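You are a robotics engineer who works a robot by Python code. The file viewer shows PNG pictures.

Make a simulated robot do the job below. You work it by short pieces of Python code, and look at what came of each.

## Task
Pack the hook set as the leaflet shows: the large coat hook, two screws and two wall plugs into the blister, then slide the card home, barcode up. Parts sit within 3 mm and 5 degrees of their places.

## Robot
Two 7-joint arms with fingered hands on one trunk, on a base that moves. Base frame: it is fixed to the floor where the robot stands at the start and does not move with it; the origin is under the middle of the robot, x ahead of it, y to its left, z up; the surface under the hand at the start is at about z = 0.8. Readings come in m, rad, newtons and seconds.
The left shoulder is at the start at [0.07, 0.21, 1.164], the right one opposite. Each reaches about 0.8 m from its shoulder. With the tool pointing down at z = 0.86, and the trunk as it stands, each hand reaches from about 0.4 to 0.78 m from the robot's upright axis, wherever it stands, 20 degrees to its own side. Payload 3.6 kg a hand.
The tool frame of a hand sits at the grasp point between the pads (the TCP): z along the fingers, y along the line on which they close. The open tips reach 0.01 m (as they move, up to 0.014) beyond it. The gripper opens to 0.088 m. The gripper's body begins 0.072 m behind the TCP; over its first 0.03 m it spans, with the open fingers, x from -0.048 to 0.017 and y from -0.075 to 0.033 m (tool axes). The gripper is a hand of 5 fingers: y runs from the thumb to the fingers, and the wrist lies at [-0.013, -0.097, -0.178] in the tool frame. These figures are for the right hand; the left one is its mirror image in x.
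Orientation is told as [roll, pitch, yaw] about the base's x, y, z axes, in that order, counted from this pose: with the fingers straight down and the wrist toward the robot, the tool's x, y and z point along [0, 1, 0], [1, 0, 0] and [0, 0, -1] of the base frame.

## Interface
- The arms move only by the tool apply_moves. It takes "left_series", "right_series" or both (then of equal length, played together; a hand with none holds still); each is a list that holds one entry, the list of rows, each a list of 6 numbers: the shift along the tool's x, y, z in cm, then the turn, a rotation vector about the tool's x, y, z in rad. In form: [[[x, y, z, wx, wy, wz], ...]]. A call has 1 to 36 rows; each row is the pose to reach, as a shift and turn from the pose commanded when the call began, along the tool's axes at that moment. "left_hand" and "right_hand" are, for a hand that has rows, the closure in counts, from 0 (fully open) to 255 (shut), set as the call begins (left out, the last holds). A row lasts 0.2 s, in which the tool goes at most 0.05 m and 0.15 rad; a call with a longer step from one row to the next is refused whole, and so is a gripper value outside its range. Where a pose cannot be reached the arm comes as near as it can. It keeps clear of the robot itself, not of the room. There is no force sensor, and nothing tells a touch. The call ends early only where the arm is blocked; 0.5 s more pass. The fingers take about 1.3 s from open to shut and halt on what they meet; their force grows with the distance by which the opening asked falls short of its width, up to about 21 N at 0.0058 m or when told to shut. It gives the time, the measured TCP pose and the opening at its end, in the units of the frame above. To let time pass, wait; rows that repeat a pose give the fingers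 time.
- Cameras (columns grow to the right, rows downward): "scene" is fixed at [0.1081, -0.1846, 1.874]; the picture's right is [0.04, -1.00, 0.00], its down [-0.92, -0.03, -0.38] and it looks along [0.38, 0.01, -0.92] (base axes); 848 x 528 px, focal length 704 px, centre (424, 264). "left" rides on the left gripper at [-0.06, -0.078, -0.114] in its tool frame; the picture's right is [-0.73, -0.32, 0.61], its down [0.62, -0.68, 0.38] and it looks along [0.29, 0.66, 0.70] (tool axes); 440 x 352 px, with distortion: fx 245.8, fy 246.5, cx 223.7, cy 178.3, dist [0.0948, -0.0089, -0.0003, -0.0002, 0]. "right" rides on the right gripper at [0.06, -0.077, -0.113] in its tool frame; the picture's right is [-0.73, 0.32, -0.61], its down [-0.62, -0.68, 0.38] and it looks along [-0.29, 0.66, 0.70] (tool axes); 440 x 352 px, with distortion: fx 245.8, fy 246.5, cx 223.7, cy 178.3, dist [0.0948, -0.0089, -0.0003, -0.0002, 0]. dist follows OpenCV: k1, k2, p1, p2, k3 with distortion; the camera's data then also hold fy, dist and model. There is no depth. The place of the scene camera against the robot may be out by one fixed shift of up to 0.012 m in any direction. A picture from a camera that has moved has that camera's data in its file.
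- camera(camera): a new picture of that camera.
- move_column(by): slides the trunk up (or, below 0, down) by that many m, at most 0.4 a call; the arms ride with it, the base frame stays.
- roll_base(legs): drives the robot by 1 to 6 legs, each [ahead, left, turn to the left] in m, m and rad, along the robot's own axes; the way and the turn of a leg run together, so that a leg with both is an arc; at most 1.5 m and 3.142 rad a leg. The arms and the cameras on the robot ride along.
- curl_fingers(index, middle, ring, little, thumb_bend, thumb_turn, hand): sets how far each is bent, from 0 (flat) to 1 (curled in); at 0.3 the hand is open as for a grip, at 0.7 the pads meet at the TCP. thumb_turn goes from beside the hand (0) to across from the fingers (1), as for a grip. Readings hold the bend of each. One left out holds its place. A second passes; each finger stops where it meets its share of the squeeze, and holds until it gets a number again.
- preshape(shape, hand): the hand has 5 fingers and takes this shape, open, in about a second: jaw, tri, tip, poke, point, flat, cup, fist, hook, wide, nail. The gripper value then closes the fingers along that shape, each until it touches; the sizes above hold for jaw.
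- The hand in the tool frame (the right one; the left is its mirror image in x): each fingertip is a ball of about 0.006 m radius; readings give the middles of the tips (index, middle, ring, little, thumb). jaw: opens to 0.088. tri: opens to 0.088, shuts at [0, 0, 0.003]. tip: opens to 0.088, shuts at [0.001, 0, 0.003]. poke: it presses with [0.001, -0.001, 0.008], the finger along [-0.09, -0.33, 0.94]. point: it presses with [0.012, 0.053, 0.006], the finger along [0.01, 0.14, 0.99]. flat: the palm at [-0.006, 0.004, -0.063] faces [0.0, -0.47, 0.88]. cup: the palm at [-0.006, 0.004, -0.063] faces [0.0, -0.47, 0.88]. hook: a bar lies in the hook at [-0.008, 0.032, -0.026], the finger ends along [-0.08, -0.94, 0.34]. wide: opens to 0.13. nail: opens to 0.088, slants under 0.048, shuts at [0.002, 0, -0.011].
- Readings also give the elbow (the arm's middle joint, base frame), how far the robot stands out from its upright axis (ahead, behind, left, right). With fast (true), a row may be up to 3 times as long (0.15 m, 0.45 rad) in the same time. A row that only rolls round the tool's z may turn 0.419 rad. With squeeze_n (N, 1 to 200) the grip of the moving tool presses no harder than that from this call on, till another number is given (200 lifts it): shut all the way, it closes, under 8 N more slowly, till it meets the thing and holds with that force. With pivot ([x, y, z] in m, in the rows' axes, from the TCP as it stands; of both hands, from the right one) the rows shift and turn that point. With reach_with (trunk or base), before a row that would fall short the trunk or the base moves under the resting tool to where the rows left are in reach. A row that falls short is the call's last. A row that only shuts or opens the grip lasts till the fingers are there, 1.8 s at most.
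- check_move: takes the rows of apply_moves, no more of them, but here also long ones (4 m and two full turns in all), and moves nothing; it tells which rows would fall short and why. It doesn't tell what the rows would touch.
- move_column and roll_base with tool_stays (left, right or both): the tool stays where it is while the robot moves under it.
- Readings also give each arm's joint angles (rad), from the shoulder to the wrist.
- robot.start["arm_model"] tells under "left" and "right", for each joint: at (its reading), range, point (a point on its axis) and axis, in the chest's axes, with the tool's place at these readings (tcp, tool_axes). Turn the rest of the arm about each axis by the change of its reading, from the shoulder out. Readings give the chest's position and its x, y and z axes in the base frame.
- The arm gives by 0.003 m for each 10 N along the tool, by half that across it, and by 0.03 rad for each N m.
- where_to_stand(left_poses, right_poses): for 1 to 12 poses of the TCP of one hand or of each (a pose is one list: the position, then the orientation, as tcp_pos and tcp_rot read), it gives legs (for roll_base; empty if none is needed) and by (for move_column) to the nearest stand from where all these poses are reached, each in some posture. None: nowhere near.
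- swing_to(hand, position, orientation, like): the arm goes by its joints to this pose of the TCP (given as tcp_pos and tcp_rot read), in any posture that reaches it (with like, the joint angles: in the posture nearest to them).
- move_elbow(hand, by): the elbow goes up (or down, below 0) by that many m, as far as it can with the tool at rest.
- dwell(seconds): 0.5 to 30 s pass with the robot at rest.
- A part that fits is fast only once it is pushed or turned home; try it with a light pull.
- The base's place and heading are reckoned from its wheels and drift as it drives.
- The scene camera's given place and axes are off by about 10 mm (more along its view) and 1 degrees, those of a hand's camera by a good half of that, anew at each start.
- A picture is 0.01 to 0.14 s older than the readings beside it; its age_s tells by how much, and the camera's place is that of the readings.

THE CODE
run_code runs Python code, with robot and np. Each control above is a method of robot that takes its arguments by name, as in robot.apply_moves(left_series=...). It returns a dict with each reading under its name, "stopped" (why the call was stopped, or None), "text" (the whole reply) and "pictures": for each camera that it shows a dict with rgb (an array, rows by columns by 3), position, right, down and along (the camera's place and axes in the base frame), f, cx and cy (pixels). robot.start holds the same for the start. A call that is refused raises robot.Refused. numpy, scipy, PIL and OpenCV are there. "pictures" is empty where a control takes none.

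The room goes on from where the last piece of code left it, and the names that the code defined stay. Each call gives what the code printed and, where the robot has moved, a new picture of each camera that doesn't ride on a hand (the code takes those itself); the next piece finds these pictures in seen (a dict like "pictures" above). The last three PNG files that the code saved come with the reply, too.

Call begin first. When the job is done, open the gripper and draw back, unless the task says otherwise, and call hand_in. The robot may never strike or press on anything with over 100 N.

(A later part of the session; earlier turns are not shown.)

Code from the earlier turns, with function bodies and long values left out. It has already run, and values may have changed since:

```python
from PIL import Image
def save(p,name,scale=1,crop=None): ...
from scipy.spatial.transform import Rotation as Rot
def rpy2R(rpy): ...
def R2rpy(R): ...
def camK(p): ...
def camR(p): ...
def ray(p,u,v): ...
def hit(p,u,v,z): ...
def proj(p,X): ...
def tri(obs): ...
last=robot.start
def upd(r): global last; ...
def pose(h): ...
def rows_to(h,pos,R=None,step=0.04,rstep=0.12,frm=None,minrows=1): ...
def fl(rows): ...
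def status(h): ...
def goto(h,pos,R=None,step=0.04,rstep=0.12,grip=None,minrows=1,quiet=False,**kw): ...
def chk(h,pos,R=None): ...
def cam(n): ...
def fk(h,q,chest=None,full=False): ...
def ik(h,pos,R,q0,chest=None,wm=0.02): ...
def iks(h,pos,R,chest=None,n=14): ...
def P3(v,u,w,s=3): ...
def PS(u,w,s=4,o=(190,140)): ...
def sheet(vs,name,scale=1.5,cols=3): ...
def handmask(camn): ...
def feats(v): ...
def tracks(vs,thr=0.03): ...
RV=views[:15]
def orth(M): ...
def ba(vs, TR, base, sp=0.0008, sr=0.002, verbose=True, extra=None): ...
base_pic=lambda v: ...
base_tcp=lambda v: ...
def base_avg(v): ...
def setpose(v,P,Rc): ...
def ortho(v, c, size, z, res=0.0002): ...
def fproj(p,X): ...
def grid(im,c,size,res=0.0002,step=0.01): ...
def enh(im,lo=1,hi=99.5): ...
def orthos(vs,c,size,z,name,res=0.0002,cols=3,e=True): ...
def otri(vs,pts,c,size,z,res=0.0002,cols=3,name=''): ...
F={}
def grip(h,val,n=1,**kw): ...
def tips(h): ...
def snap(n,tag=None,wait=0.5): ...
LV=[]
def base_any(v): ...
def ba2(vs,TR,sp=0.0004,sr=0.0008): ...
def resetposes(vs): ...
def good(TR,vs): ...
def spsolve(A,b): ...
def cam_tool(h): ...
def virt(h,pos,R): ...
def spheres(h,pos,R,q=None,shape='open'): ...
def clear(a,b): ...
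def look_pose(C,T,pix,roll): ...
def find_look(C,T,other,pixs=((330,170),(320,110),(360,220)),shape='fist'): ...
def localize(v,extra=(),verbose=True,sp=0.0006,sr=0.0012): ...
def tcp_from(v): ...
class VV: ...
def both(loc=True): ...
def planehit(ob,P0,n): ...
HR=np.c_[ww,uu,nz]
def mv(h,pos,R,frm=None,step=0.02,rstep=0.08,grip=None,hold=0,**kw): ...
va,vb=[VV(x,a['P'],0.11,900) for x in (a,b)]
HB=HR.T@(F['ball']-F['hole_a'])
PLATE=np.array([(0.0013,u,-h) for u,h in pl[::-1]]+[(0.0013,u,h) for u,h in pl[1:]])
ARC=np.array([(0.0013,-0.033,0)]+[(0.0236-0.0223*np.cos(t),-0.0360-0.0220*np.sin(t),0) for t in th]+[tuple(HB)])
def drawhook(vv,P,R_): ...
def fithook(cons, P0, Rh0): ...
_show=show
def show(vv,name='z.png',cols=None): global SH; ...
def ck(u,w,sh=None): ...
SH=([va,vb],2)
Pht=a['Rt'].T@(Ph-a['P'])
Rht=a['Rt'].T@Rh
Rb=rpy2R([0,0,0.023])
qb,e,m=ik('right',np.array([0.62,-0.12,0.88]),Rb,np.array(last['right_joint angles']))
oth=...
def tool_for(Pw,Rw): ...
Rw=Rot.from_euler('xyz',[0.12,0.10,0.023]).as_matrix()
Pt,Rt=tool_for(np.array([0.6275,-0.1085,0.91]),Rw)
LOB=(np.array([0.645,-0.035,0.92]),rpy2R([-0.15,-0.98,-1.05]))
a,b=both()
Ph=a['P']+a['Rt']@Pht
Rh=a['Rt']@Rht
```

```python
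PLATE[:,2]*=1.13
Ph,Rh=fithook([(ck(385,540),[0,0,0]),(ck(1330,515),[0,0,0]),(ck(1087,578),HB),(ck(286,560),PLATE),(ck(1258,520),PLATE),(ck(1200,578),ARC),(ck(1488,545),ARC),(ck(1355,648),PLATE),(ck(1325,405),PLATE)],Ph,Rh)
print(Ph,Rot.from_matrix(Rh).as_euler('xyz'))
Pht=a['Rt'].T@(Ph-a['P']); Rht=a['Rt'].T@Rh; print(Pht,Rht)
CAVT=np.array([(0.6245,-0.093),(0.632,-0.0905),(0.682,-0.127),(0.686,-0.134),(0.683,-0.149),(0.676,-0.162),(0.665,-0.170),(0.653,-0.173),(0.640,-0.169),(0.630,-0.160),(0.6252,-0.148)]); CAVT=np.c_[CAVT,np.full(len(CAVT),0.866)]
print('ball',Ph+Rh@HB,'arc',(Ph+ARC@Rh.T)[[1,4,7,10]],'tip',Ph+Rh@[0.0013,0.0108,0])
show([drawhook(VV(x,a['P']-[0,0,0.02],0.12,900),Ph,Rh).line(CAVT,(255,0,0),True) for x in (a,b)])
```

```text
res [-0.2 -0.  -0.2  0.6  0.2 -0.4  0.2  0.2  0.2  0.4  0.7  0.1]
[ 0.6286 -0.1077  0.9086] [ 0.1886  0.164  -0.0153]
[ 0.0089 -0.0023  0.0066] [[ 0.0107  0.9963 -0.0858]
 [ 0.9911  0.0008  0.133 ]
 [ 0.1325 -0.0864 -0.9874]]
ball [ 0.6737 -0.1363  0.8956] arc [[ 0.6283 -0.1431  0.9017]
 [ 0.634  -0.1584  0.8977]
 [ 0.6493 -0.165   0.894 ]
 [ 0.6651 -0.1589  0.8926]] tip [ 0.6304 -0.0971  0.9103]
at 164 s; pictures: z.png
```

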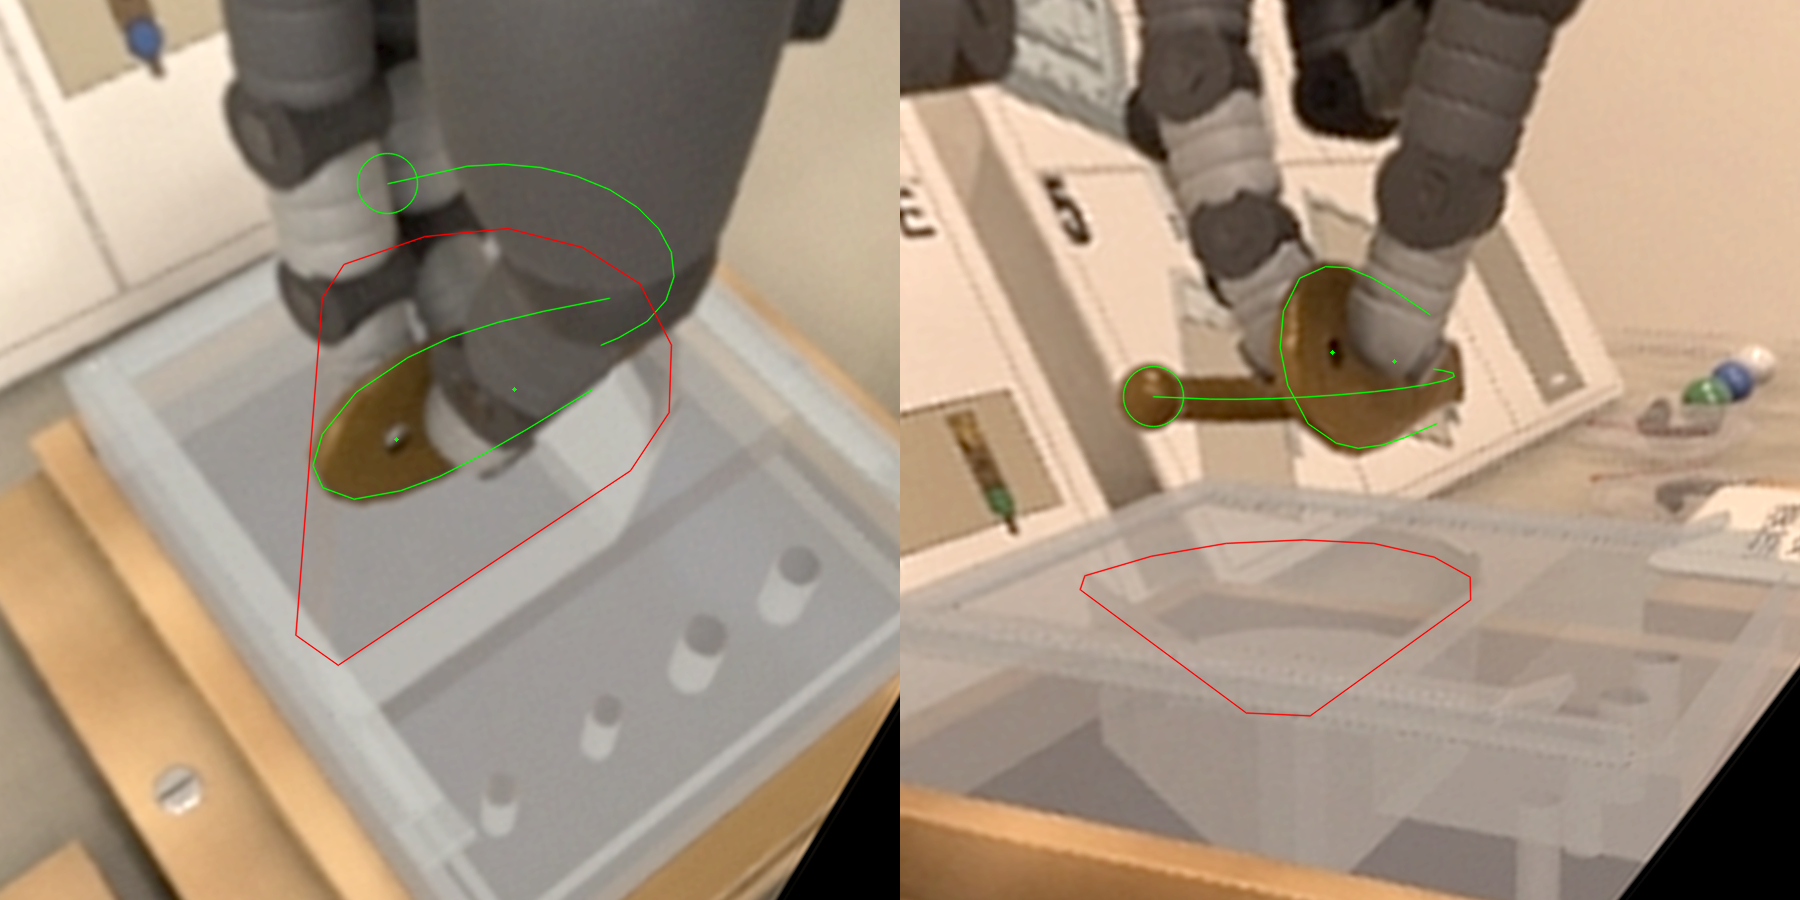

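```python
Rw=Rot.from_rotvec([0.15,0.09,0]).as_matrix()@Rot.from_euler('z',0.023).as_matrix()
Pt,Rt=tool_for(np.array([0.628,-0.1085,0.886]),Rw); print(Pt,R2rpy(Rt))
mv('right',Pt,Rt,frm=(a['P'],a['Rt']),step=0.005,rstep=0.03)
a,b=both()
Ph=a['P']+a['Rt']@Pht; Rh=a['Rt']@Rht; print(Ph)
show([drawhook(VV(x,[0.64,-0.125,0.875],0.11,900),Ph,Rh).line(CAVT,(255,0,0),True) for x in (a,b)])
```

```text
[ 0.6301 -0.1178  0.8921] [ 0.0654 -0.0457  0.0102]
localize right 140 pts med 0.23 corr mm/mrad [-0.2 -0.5 -0.6 -0.1  0.6 -0.6]
localize left 57 pts med 0.26 corr mm/mrad [-0.5  0.2 -0.6  0.7  0.9 -0.4]
TCP(vis) [ 0.6285 -0.1188  0.8917] [ 0.0669 -0.0389  0.006 ] gap 0.0
[ 0.6265 -0.1096  0.8857]
at 166 s; pictures: scene, z.png
```

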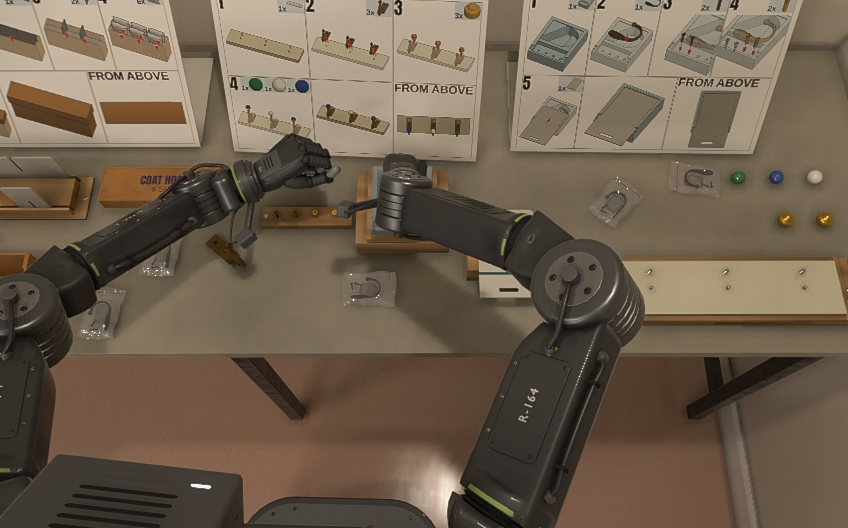

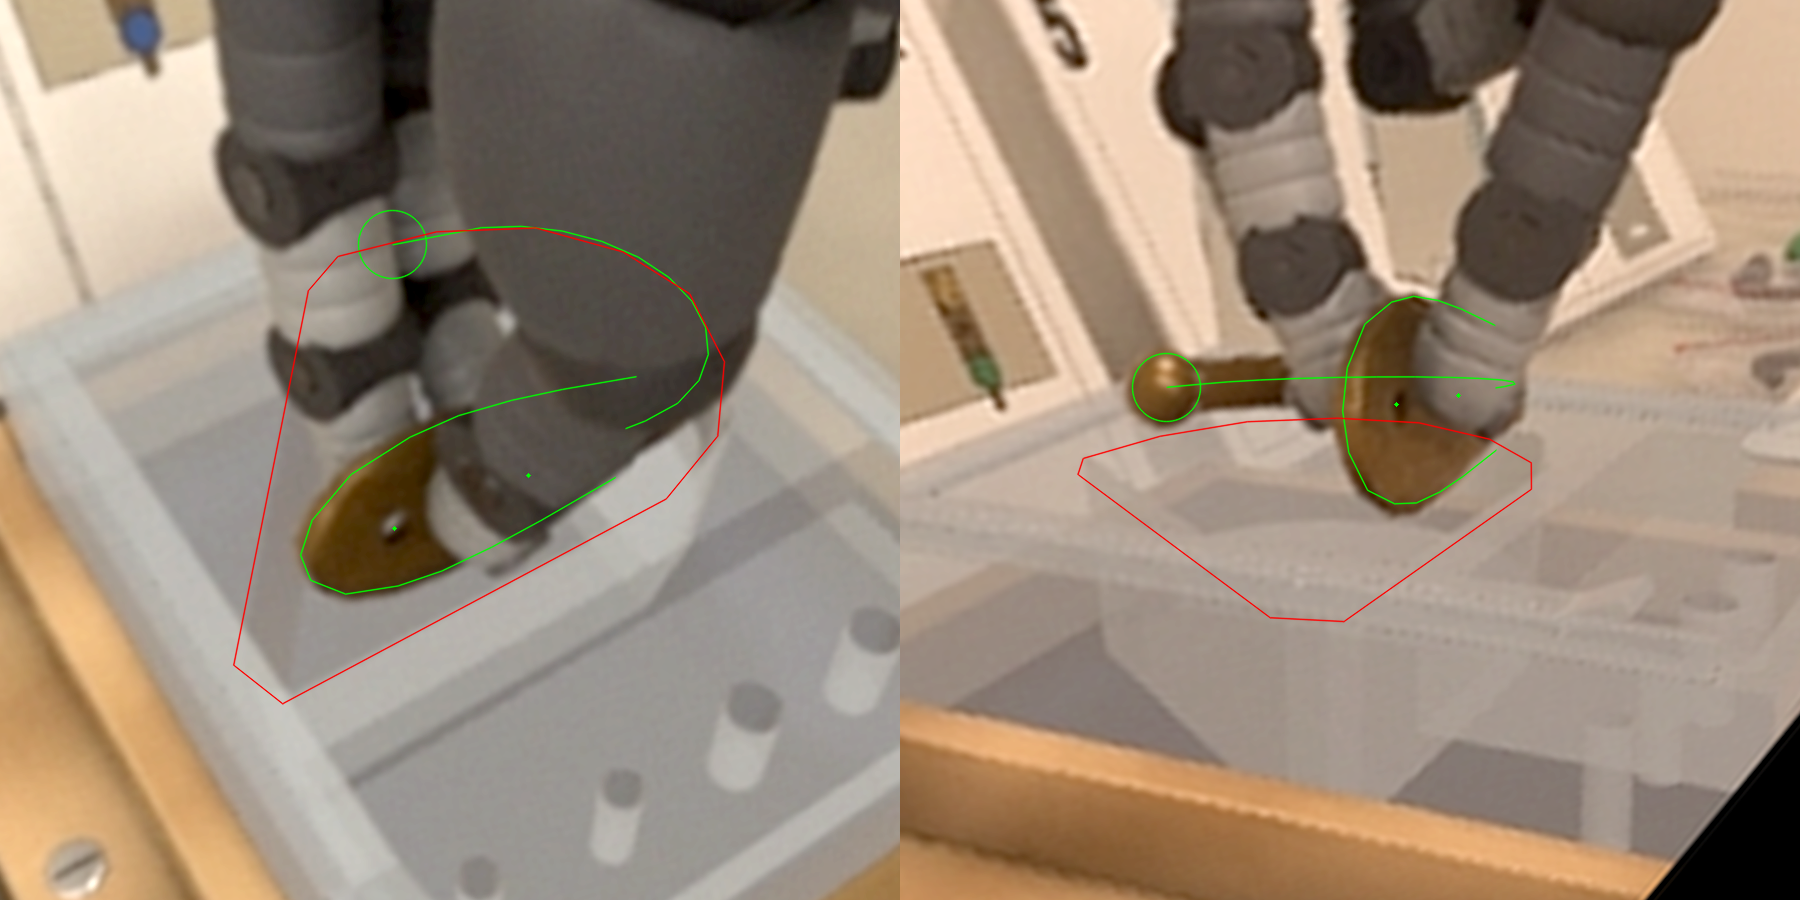

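```python
for z in (0.882,0.875):
    Pt,Rt=tool_for(np.array([0.6282,-0.1085,z]),Rw)
    mv('right',Pt,a['Rt'],frm=(a['P'],a['Rt']),step=0.003,rstep=0.03)
    a,b=both()
    Ph=a['P']+a['Rt']@Pht; Rh=a['Rt']@Rht; print(Ph)
show([drawhook(VV(x,[0.64,-0.125,0.875],0.11,900),Ph,Rh).line(CAVT,(255,0,0),True) for x in (a,b)])
```

```text
localize right 133 pts med 0.23 corr mm/mrad [ 0.1  0.3  0.1  0.3  0.3 -0.3]
localize left 59 pts med 0.28 corr mm/mrad [-0.4  0.  -0.7  0.6  0.9 -0.4]
TCP(vis) [ 0.6298 -0.1164  0.8877] [ 0.0677 -0.039   0.0067] gap 0.0
[ 0.6277 -0.1071  0.8817]
localize right 132 pts med 0.21 corr mm/mrad [ 0.2 -0.3  0.3 -0.1 -0.  -0.2]
localize left 53 pts med 0.29 corr mm/mrad [-0.2 -0.1 -0.7  1.   0.7 -0.4]
TCP(vis) [ 0.6315 -0.1178  0.8816] [ 0.0677 -0.0394  0.0069] gap 0.0
[ 0.6294 -0.1085  0.8755]
at 169 s; pictures: scene, z.png
```

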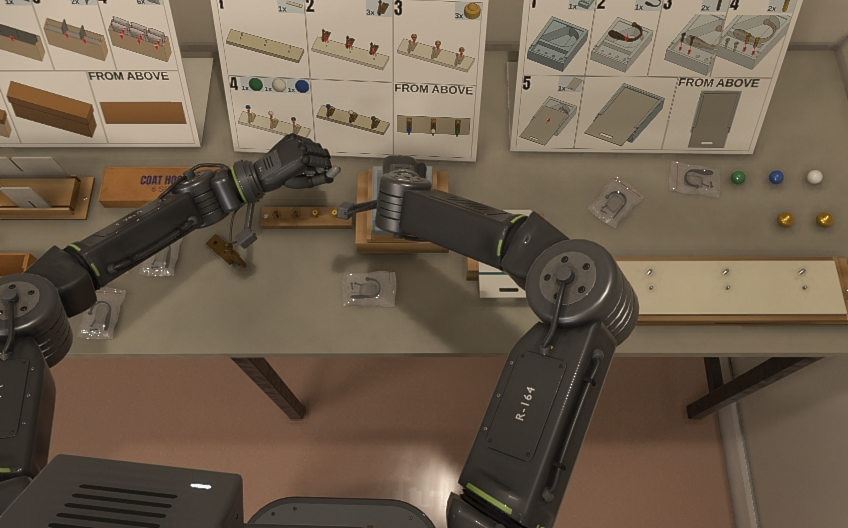

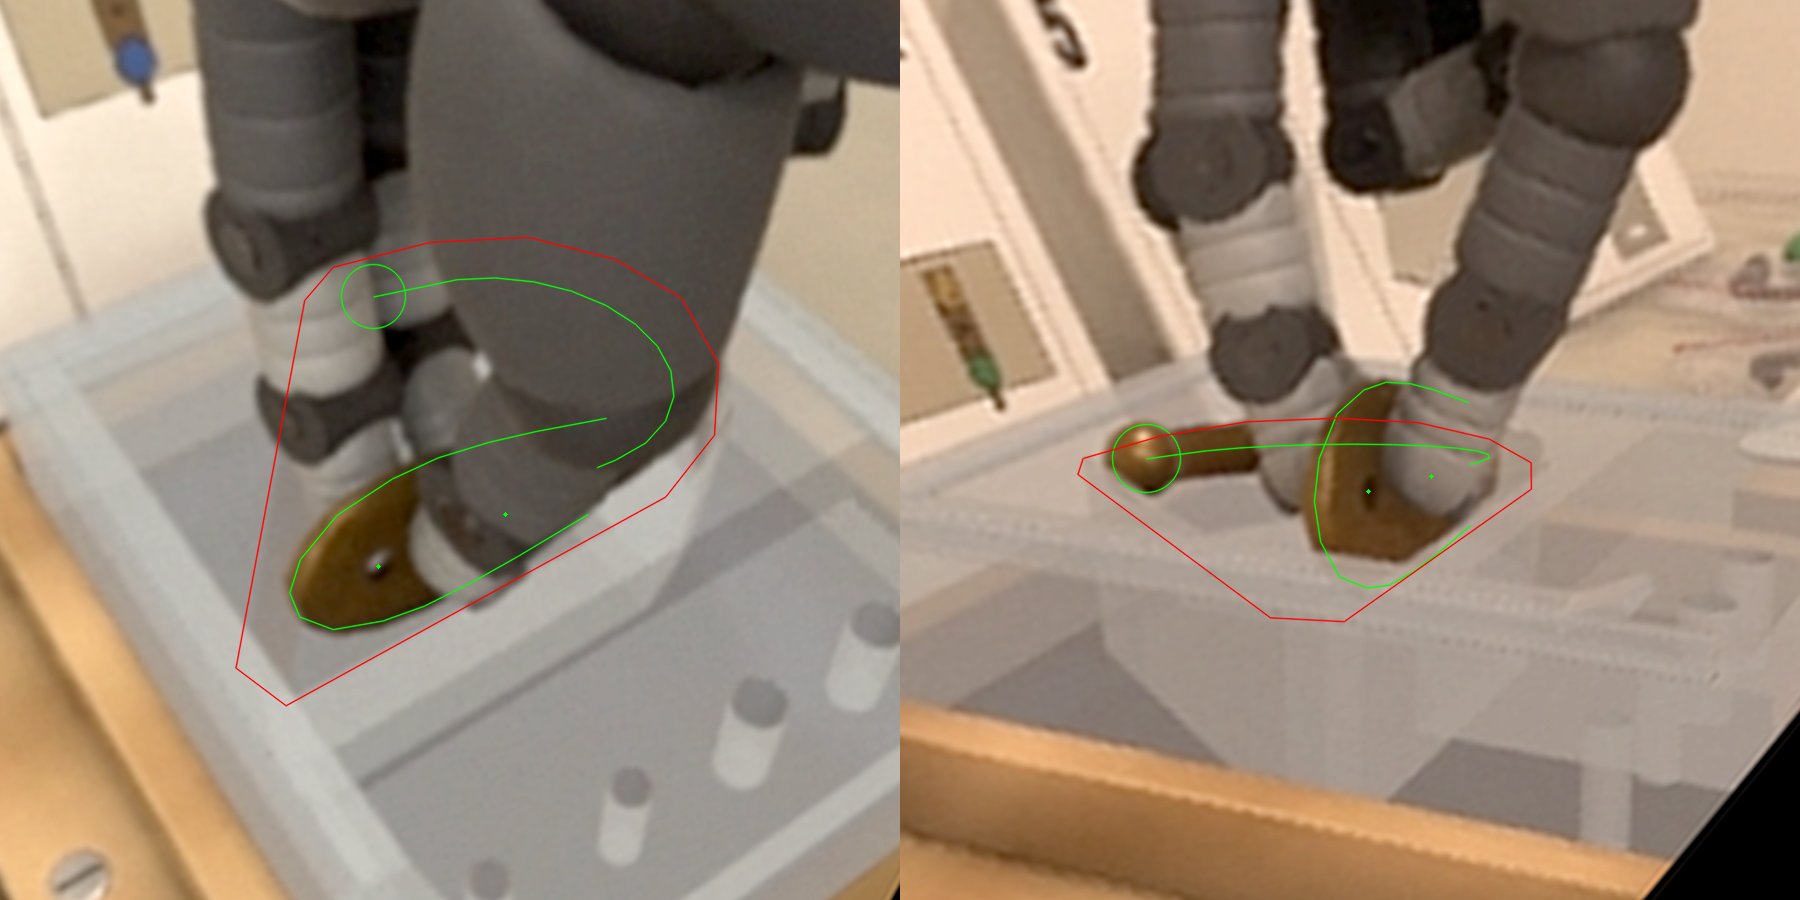

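```python
Pt,Rt=tool_for(np.array([0.6284,-0.1085,0.8695]),Rw)
mv('right',Pt,a['Rt'],frm=(a['P'],a['Rt']),step=0.002,rstep=0.03)
a,b=both()
Ph=a['P']+a['Rt']@Pht; Rh=a['Rt']@Rht; print(Ph,a['tips'][[0,1,4]])
show([drawhook(VV(x,[0.64,-0.125,0.875],0.11,900),Ph,Rh).line(CAVT,(255,0,0),True) for x in (a,b)])
```

```text
localize right 141 pts med 0.22 corr mm/mrad [-0.2  0.2 -0.5  0.3  0.8 -0.9]
localize left 54 pts med 0.27 corr mm/mrad [-0.1 -0.2 -0.4  0.9  0.5 -0.1]
TCP(vis) [ 0.6299 -0.1181  0.8799] [ 0.07  -0.04   0.007] gap 0.0
[ 0.6278 -0.1088  0.8739] [[ 0.6365 -0.1108  0.8768]
 [ 0.6363 -0.1243  0.8759]
 [ 0.6253 -0.1168  0.878 ]]
at 170 s; pictures: scene, z.png
```

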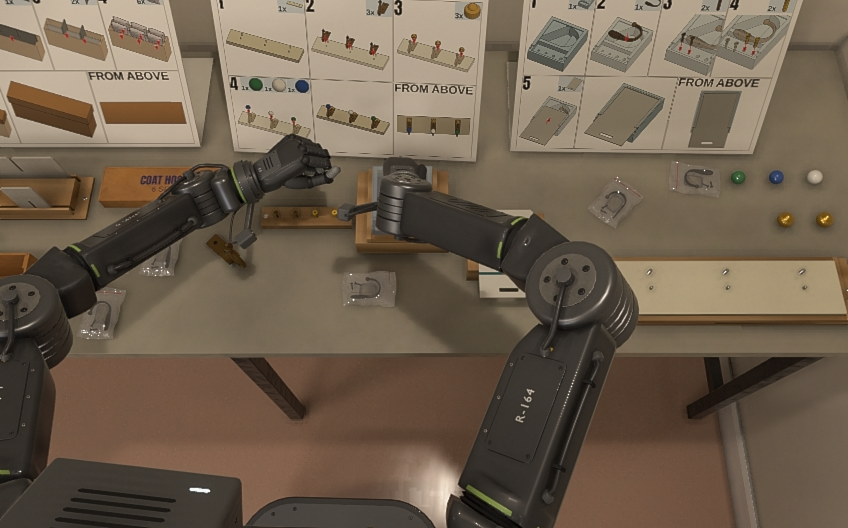

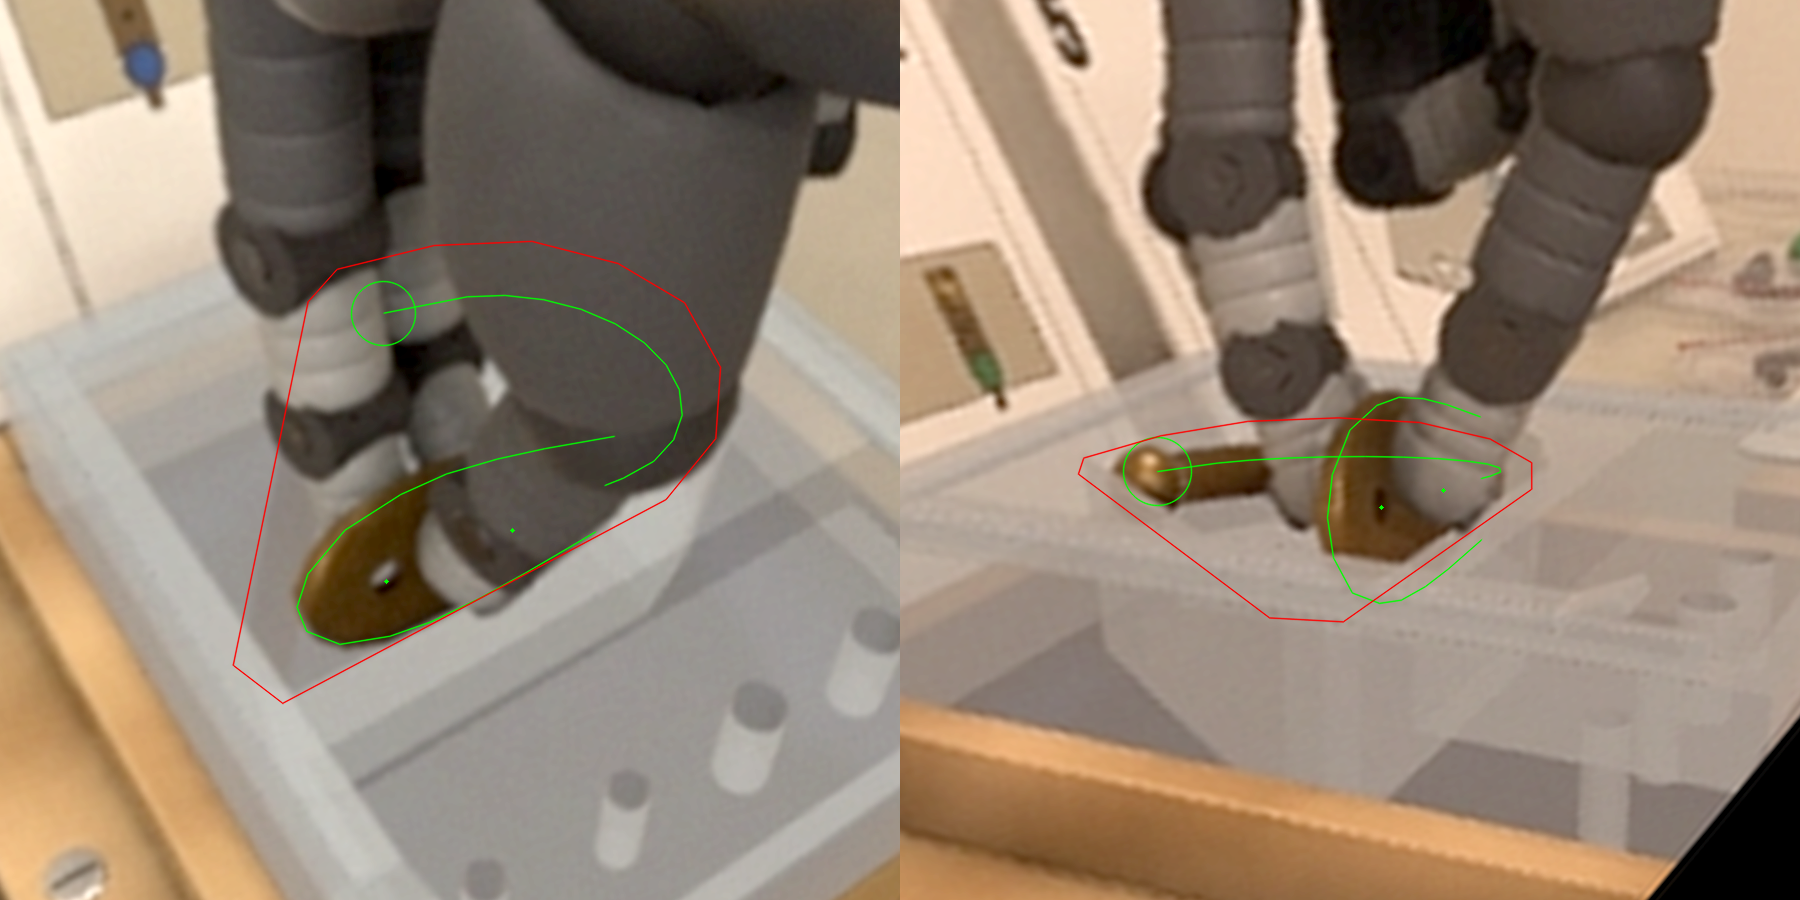

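```python
def rel(h,d,w=(0,0,0),n=1,**kw):
    # shift d and turn w in base axes, from the commanded pose
    R_=pose(h)[1]; dt=R_.T@np.array(d,float)*100; wt=R_.T@np.array(w,float)
    rows=[[*(dt*k/n),*(wt*k/n)] for k in range(1,n+1)]
    r=upd(robot.apply_moves(**{h+'_series':fl(rows)},**kw))
    extra=[l for l in r['text'].split('\n') if any(s in l.lower() for s in ('short','block','stop','slip','touch'))]
    if extra or r['stopped']: print('!!',r['stopped'],extra)
    return r
rel('right',[0.0005,0,0.0042],n=2)
a,b=both()
rel('right',[0.0,-0.0012,0.0],[0.11,0,0],n=4)
a,b=both()
Ph=a['P']+a['Rt']@Pht; Rh=a['Rt']@Rht; print(Ph,a['tips'][[0,1,4]]); print('ball',Ph+Rh@HB,'arc',(Ph+ARC@Rh.T)[[1,4,7,10]],'tip',Ph+Rh@[0.0013,0.0108,0])
show([drawhook(VV(x,[0.64,-0.125,0.875],0.11,900),Ph,Rh).line(CAVT,(255,0,0),True) for x in (a,b)])
```

```text
localize right 136 pts med 0.23 corr mm/mrad [ 0.3 -0.1 -0.4 -0.1  0.6 -0.9]
localize left 55 pts med 0.29 corr mm/mrad [-0.  -0.4 -0.2  0.9  0.5  0. ]
TCP(vis) [ 0.6303 -0.1182  0.8801] [ 0.068  -0.0395  0.0076] gap 0.0
localize right 151 pts med 0.24 corr mm/mrad [ 0.6 -0.3 -0.7 -1.   0.3  0.4]
localize left 61 pts med 0.28 corr mm/mrad [-0.1 -0.4 -0.2  0.3  0.5  0.2]
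TCP(vis) [ 0.6305 -0.12    0.8804] [ 0.176  -0.0365  0.0027] gap 0.0
[ 0.6284 -0.1101  0.8755] [[ 0.6354 -0.112   0.8781]
 [ 0.6366 -0.1261  0.8752]
 [ 0.6247 -0.1197  0.8779]]
ball [ 0.6755 -0.1358  0.8637] arc [[ 0.6301 -0.1448  0.866 ]
 [ 0.6368 -0.1596  0.8614]
 [ 0.6526 -0.1653  0.8582]
 [ 0.6682 -0.1585  0.8584]] tip [ 0.6296 -0.0996  0.8781]
at 173 s; pictures: scene, z.png
```

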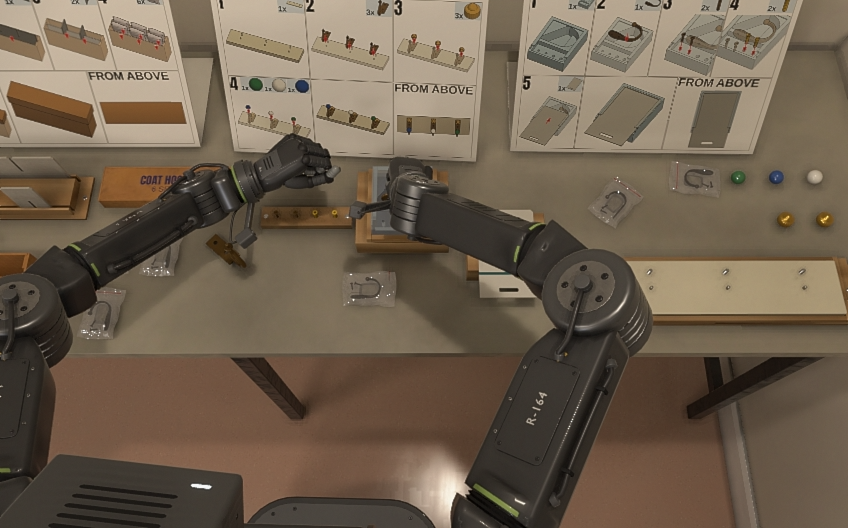

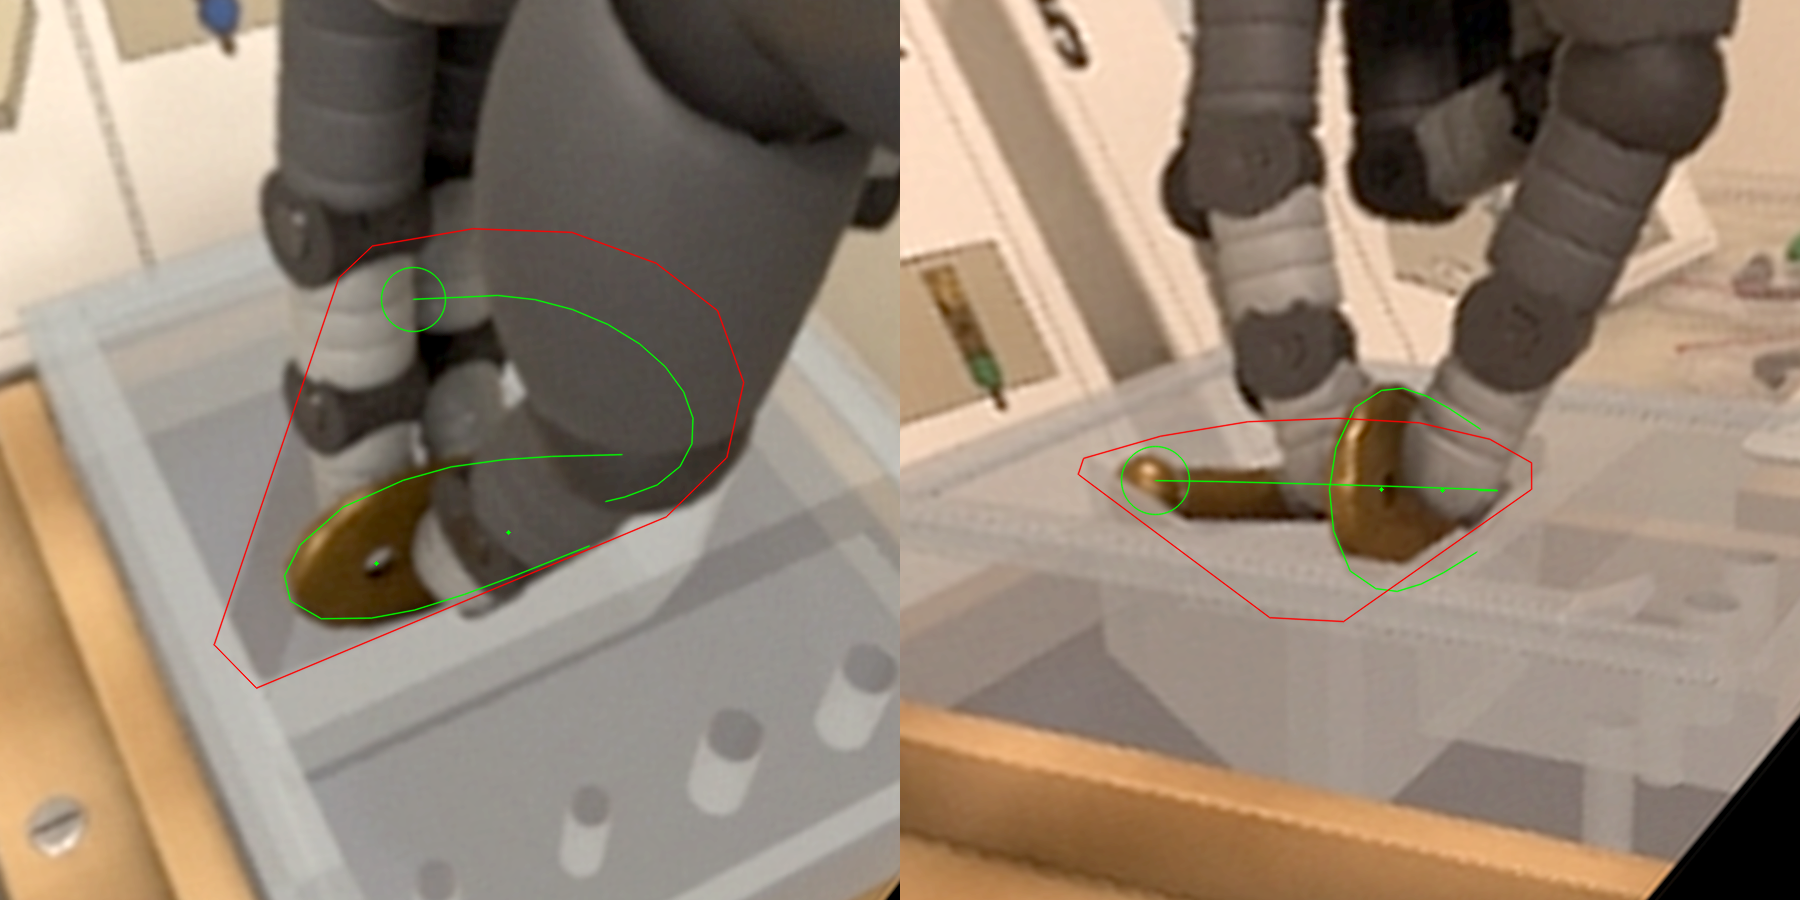

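```python
rel('right',[0,0,0.0008],n=1)
grip('right',225); upd(robot.dwell(seconds=0.7)); tips('right')
rel('right',[-0.005,-0.01,0.045],[-0.17,0,0],n=6)
a,b=both()
show([VV(x,[0.64,-0.125,0.86],0.13,900).line(CAVT,(255,0,0),True) for x in (a,b)])
```

```text
right tri gap 0.0084 bend [0.65, 0.65, 0.95, 0.96, 0.67, 1.0] 
    [[7.7, 10.9, 2.9], [-8.3, 11.5, 4.1], [-21.5, -6.0, -47.1], [-30.2, -7.5, -52.2], [0.0, -11.3, 2.6]]
localize right 147 pts med 0.16 corr mm/mrad [-0.   0.5 -0.3 -0.5 -0.4  0.2]
localize left 63 pts med 0.25 corr mm/mrad [ 0.  -0.3 -0.2  0.4  0.4 -0.1]
TCP(vis) [ 0.6264 -0.1302  0.9255] [ 0.0043 -0.0455  0.0098] gap 0.0085
at 178 s; pictures: scene, z.png
```

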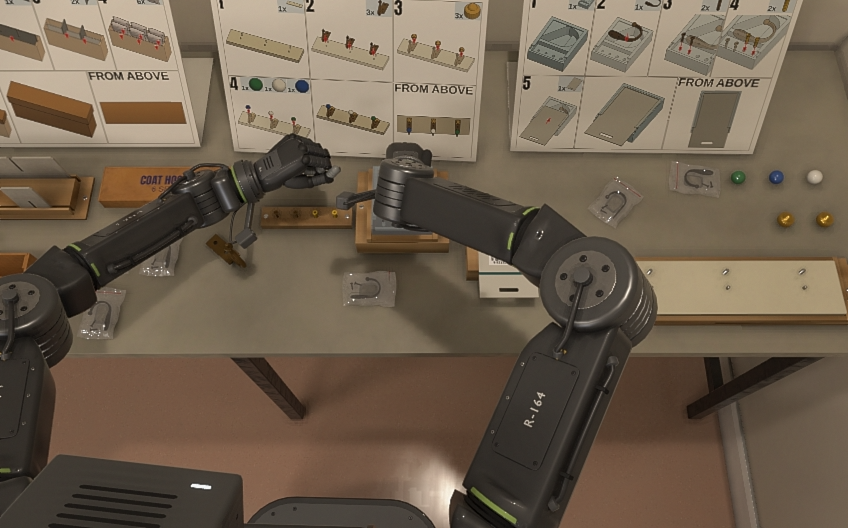

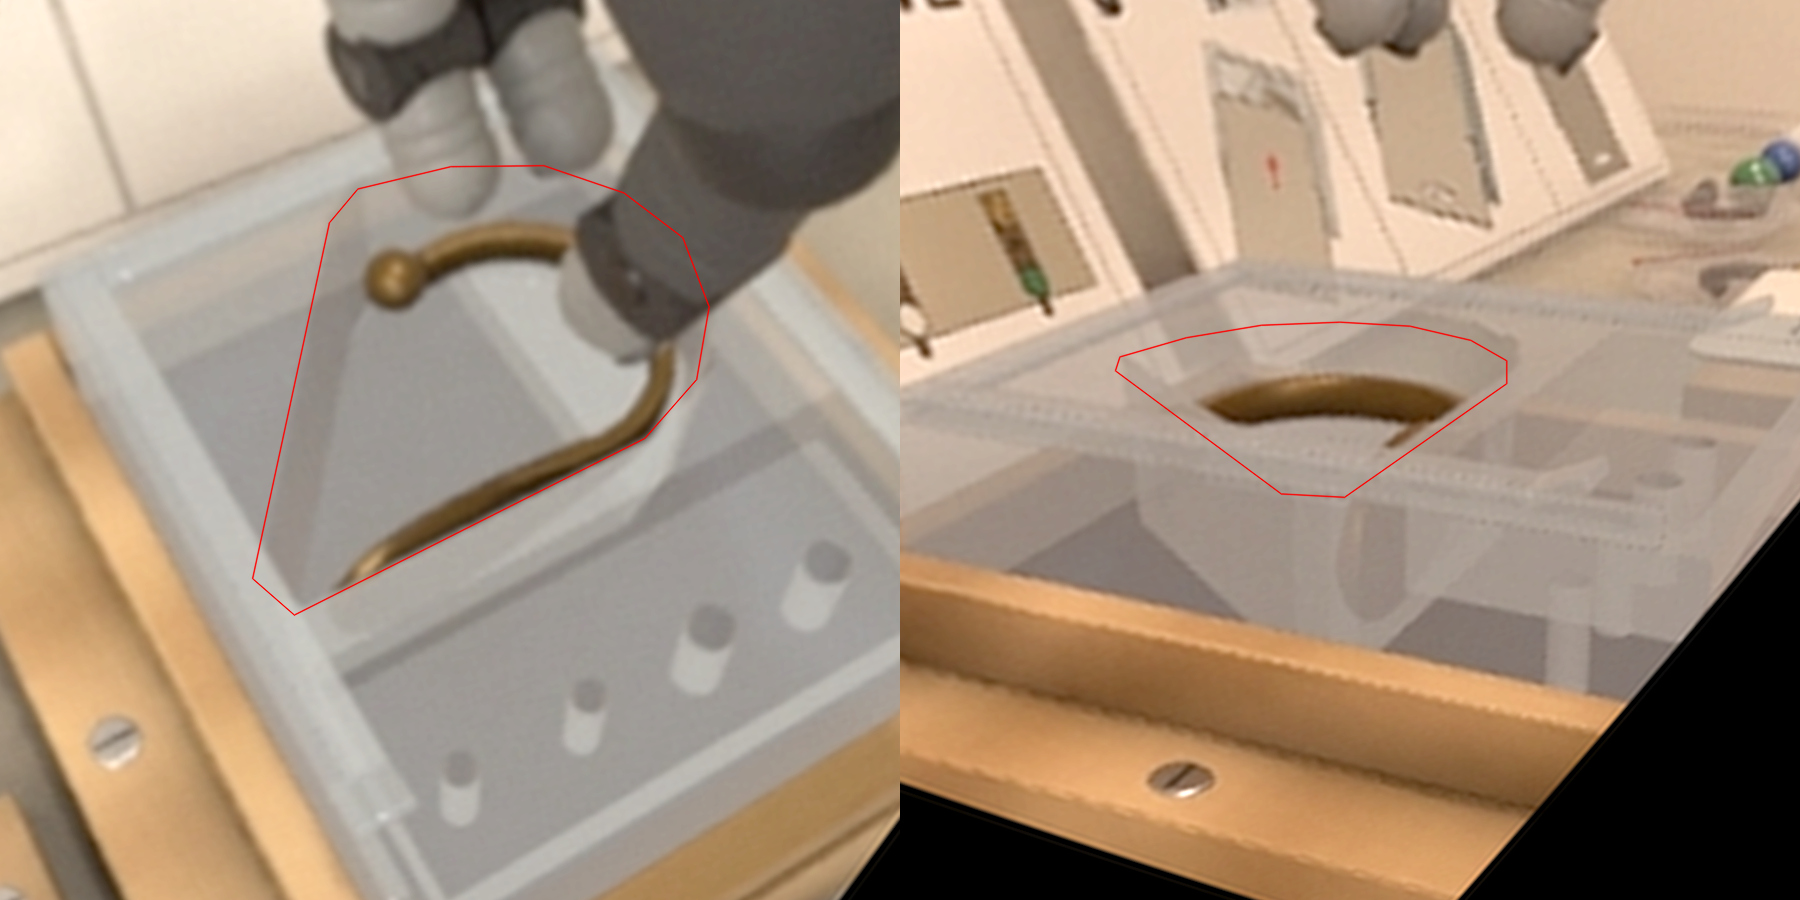

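```python
HV=[a]
for p_,e in [([0.645,-0.195,0.93],[0,0,0]),([0.64,-0.16,0.93],[0,0.35,0.0]),([0.63,-0.185,0.93],[-0.0,0.3,0.5])]:
    goto('right',p_,rpy2R(e),step=0.03); v=snap('right'); localize(v); HV.append(v)
orthos(HV,(0.652,-0.133),(0.09,0.10),0.854,'o.png',res=0.00012,cols=2)
```

```text
right pos [ 0.6467 -0.1948  0.9311] rpy [ 0.005 -0.001  0.   ] gap 0.0085 t 179.9 stopped None
localize right 163 pts med 0.27 corr mm/mrad [ 0.3  0.5 -0.6 -0.3  0.1  0.4]
right pos [ 0.6402 -0.1591  0.9302] rpy [-0.001  0.354  0.005] gap 0.0085 t 181.5 stopped None
localize right 140 pts med 0.29 corr mm/mrad [ 0.2 -0.  -0.9  0.3  0.5  0.6]
right pos [ 0.6287 -0.185   0.9276] rpy [-0.003  0.303  0.478] gap 0.0085 t 183.8 stopped None
localize right 81 pts med 0.31 corr mm/mrad [0.3 0.4 0.1 0.3 0.1 0.5]
at 184 s; pictures: scene, o.png
```

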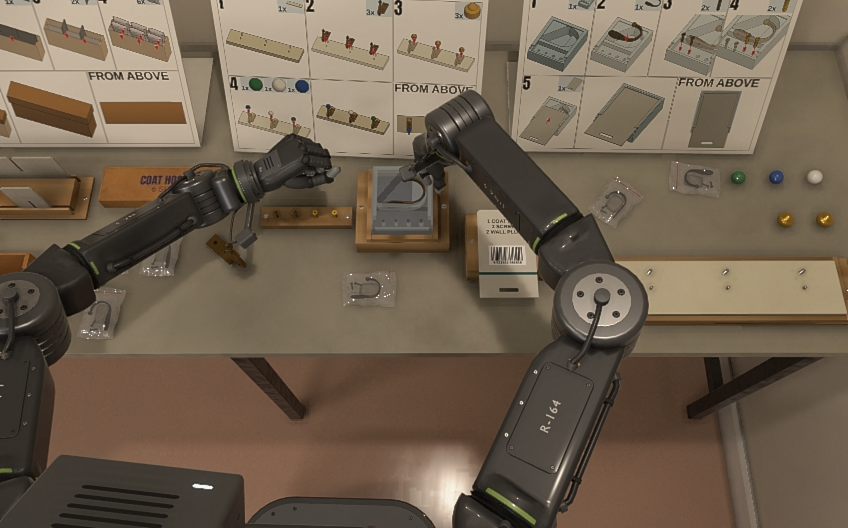

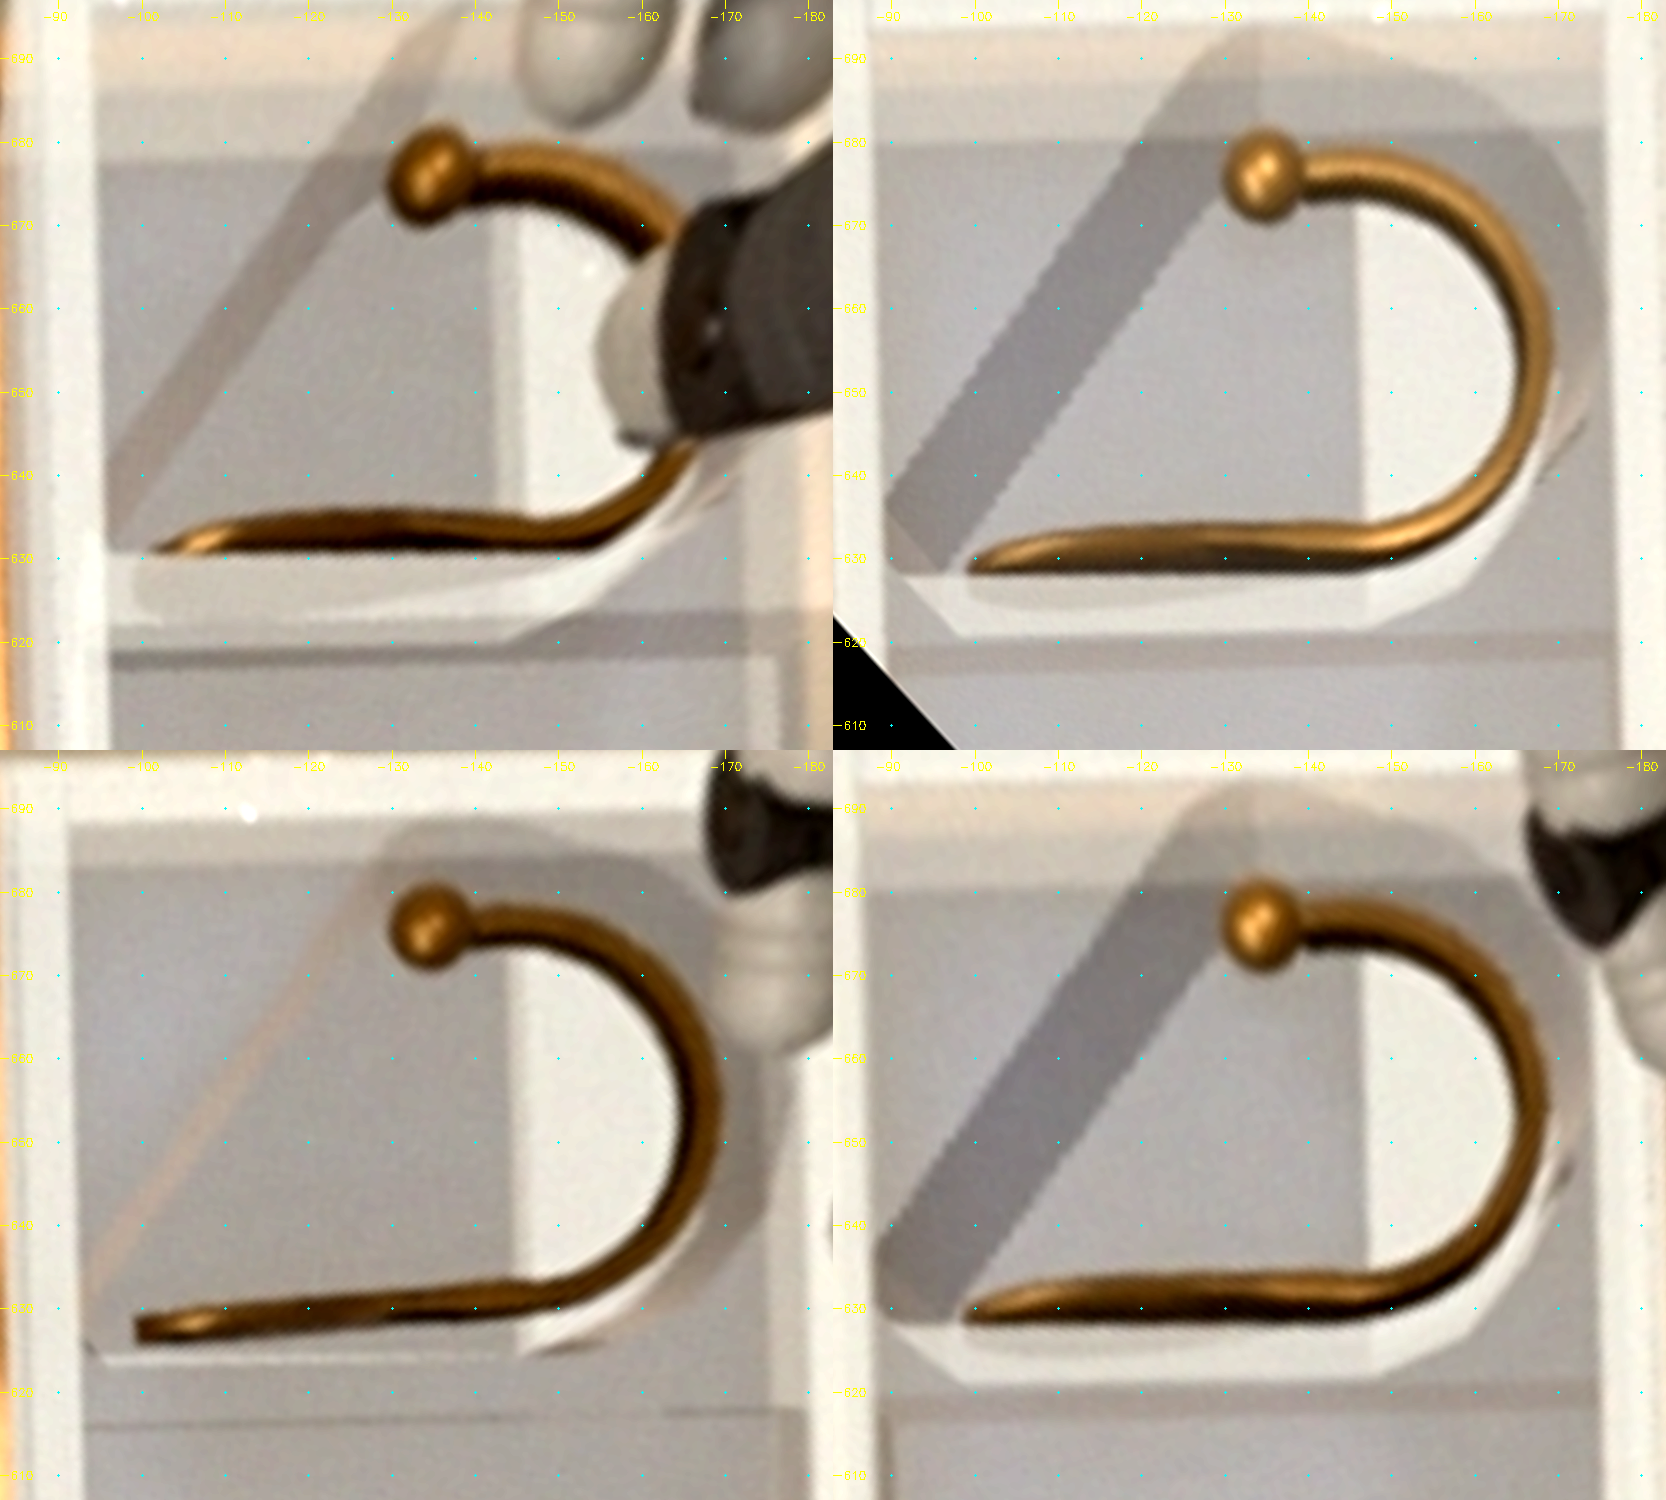

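```python
c=(0.652,-0.133);sz=(0.08,0.09)
ims=[grid(enh(ortho(v,c,sz,z,0.0001)),c,sz,0.0001,0.005) for v,z in [(LV[7],0.8412),(LV[7],0.8502),(RV[2],0.8412),(HV[2],0.854)]]
Image.fromarray(np.vstack([np.hstack(ims[:2]),np.hstack(ims[2:])])).save('o.png')
```

```text
at 184 s; pictures: o.png
```

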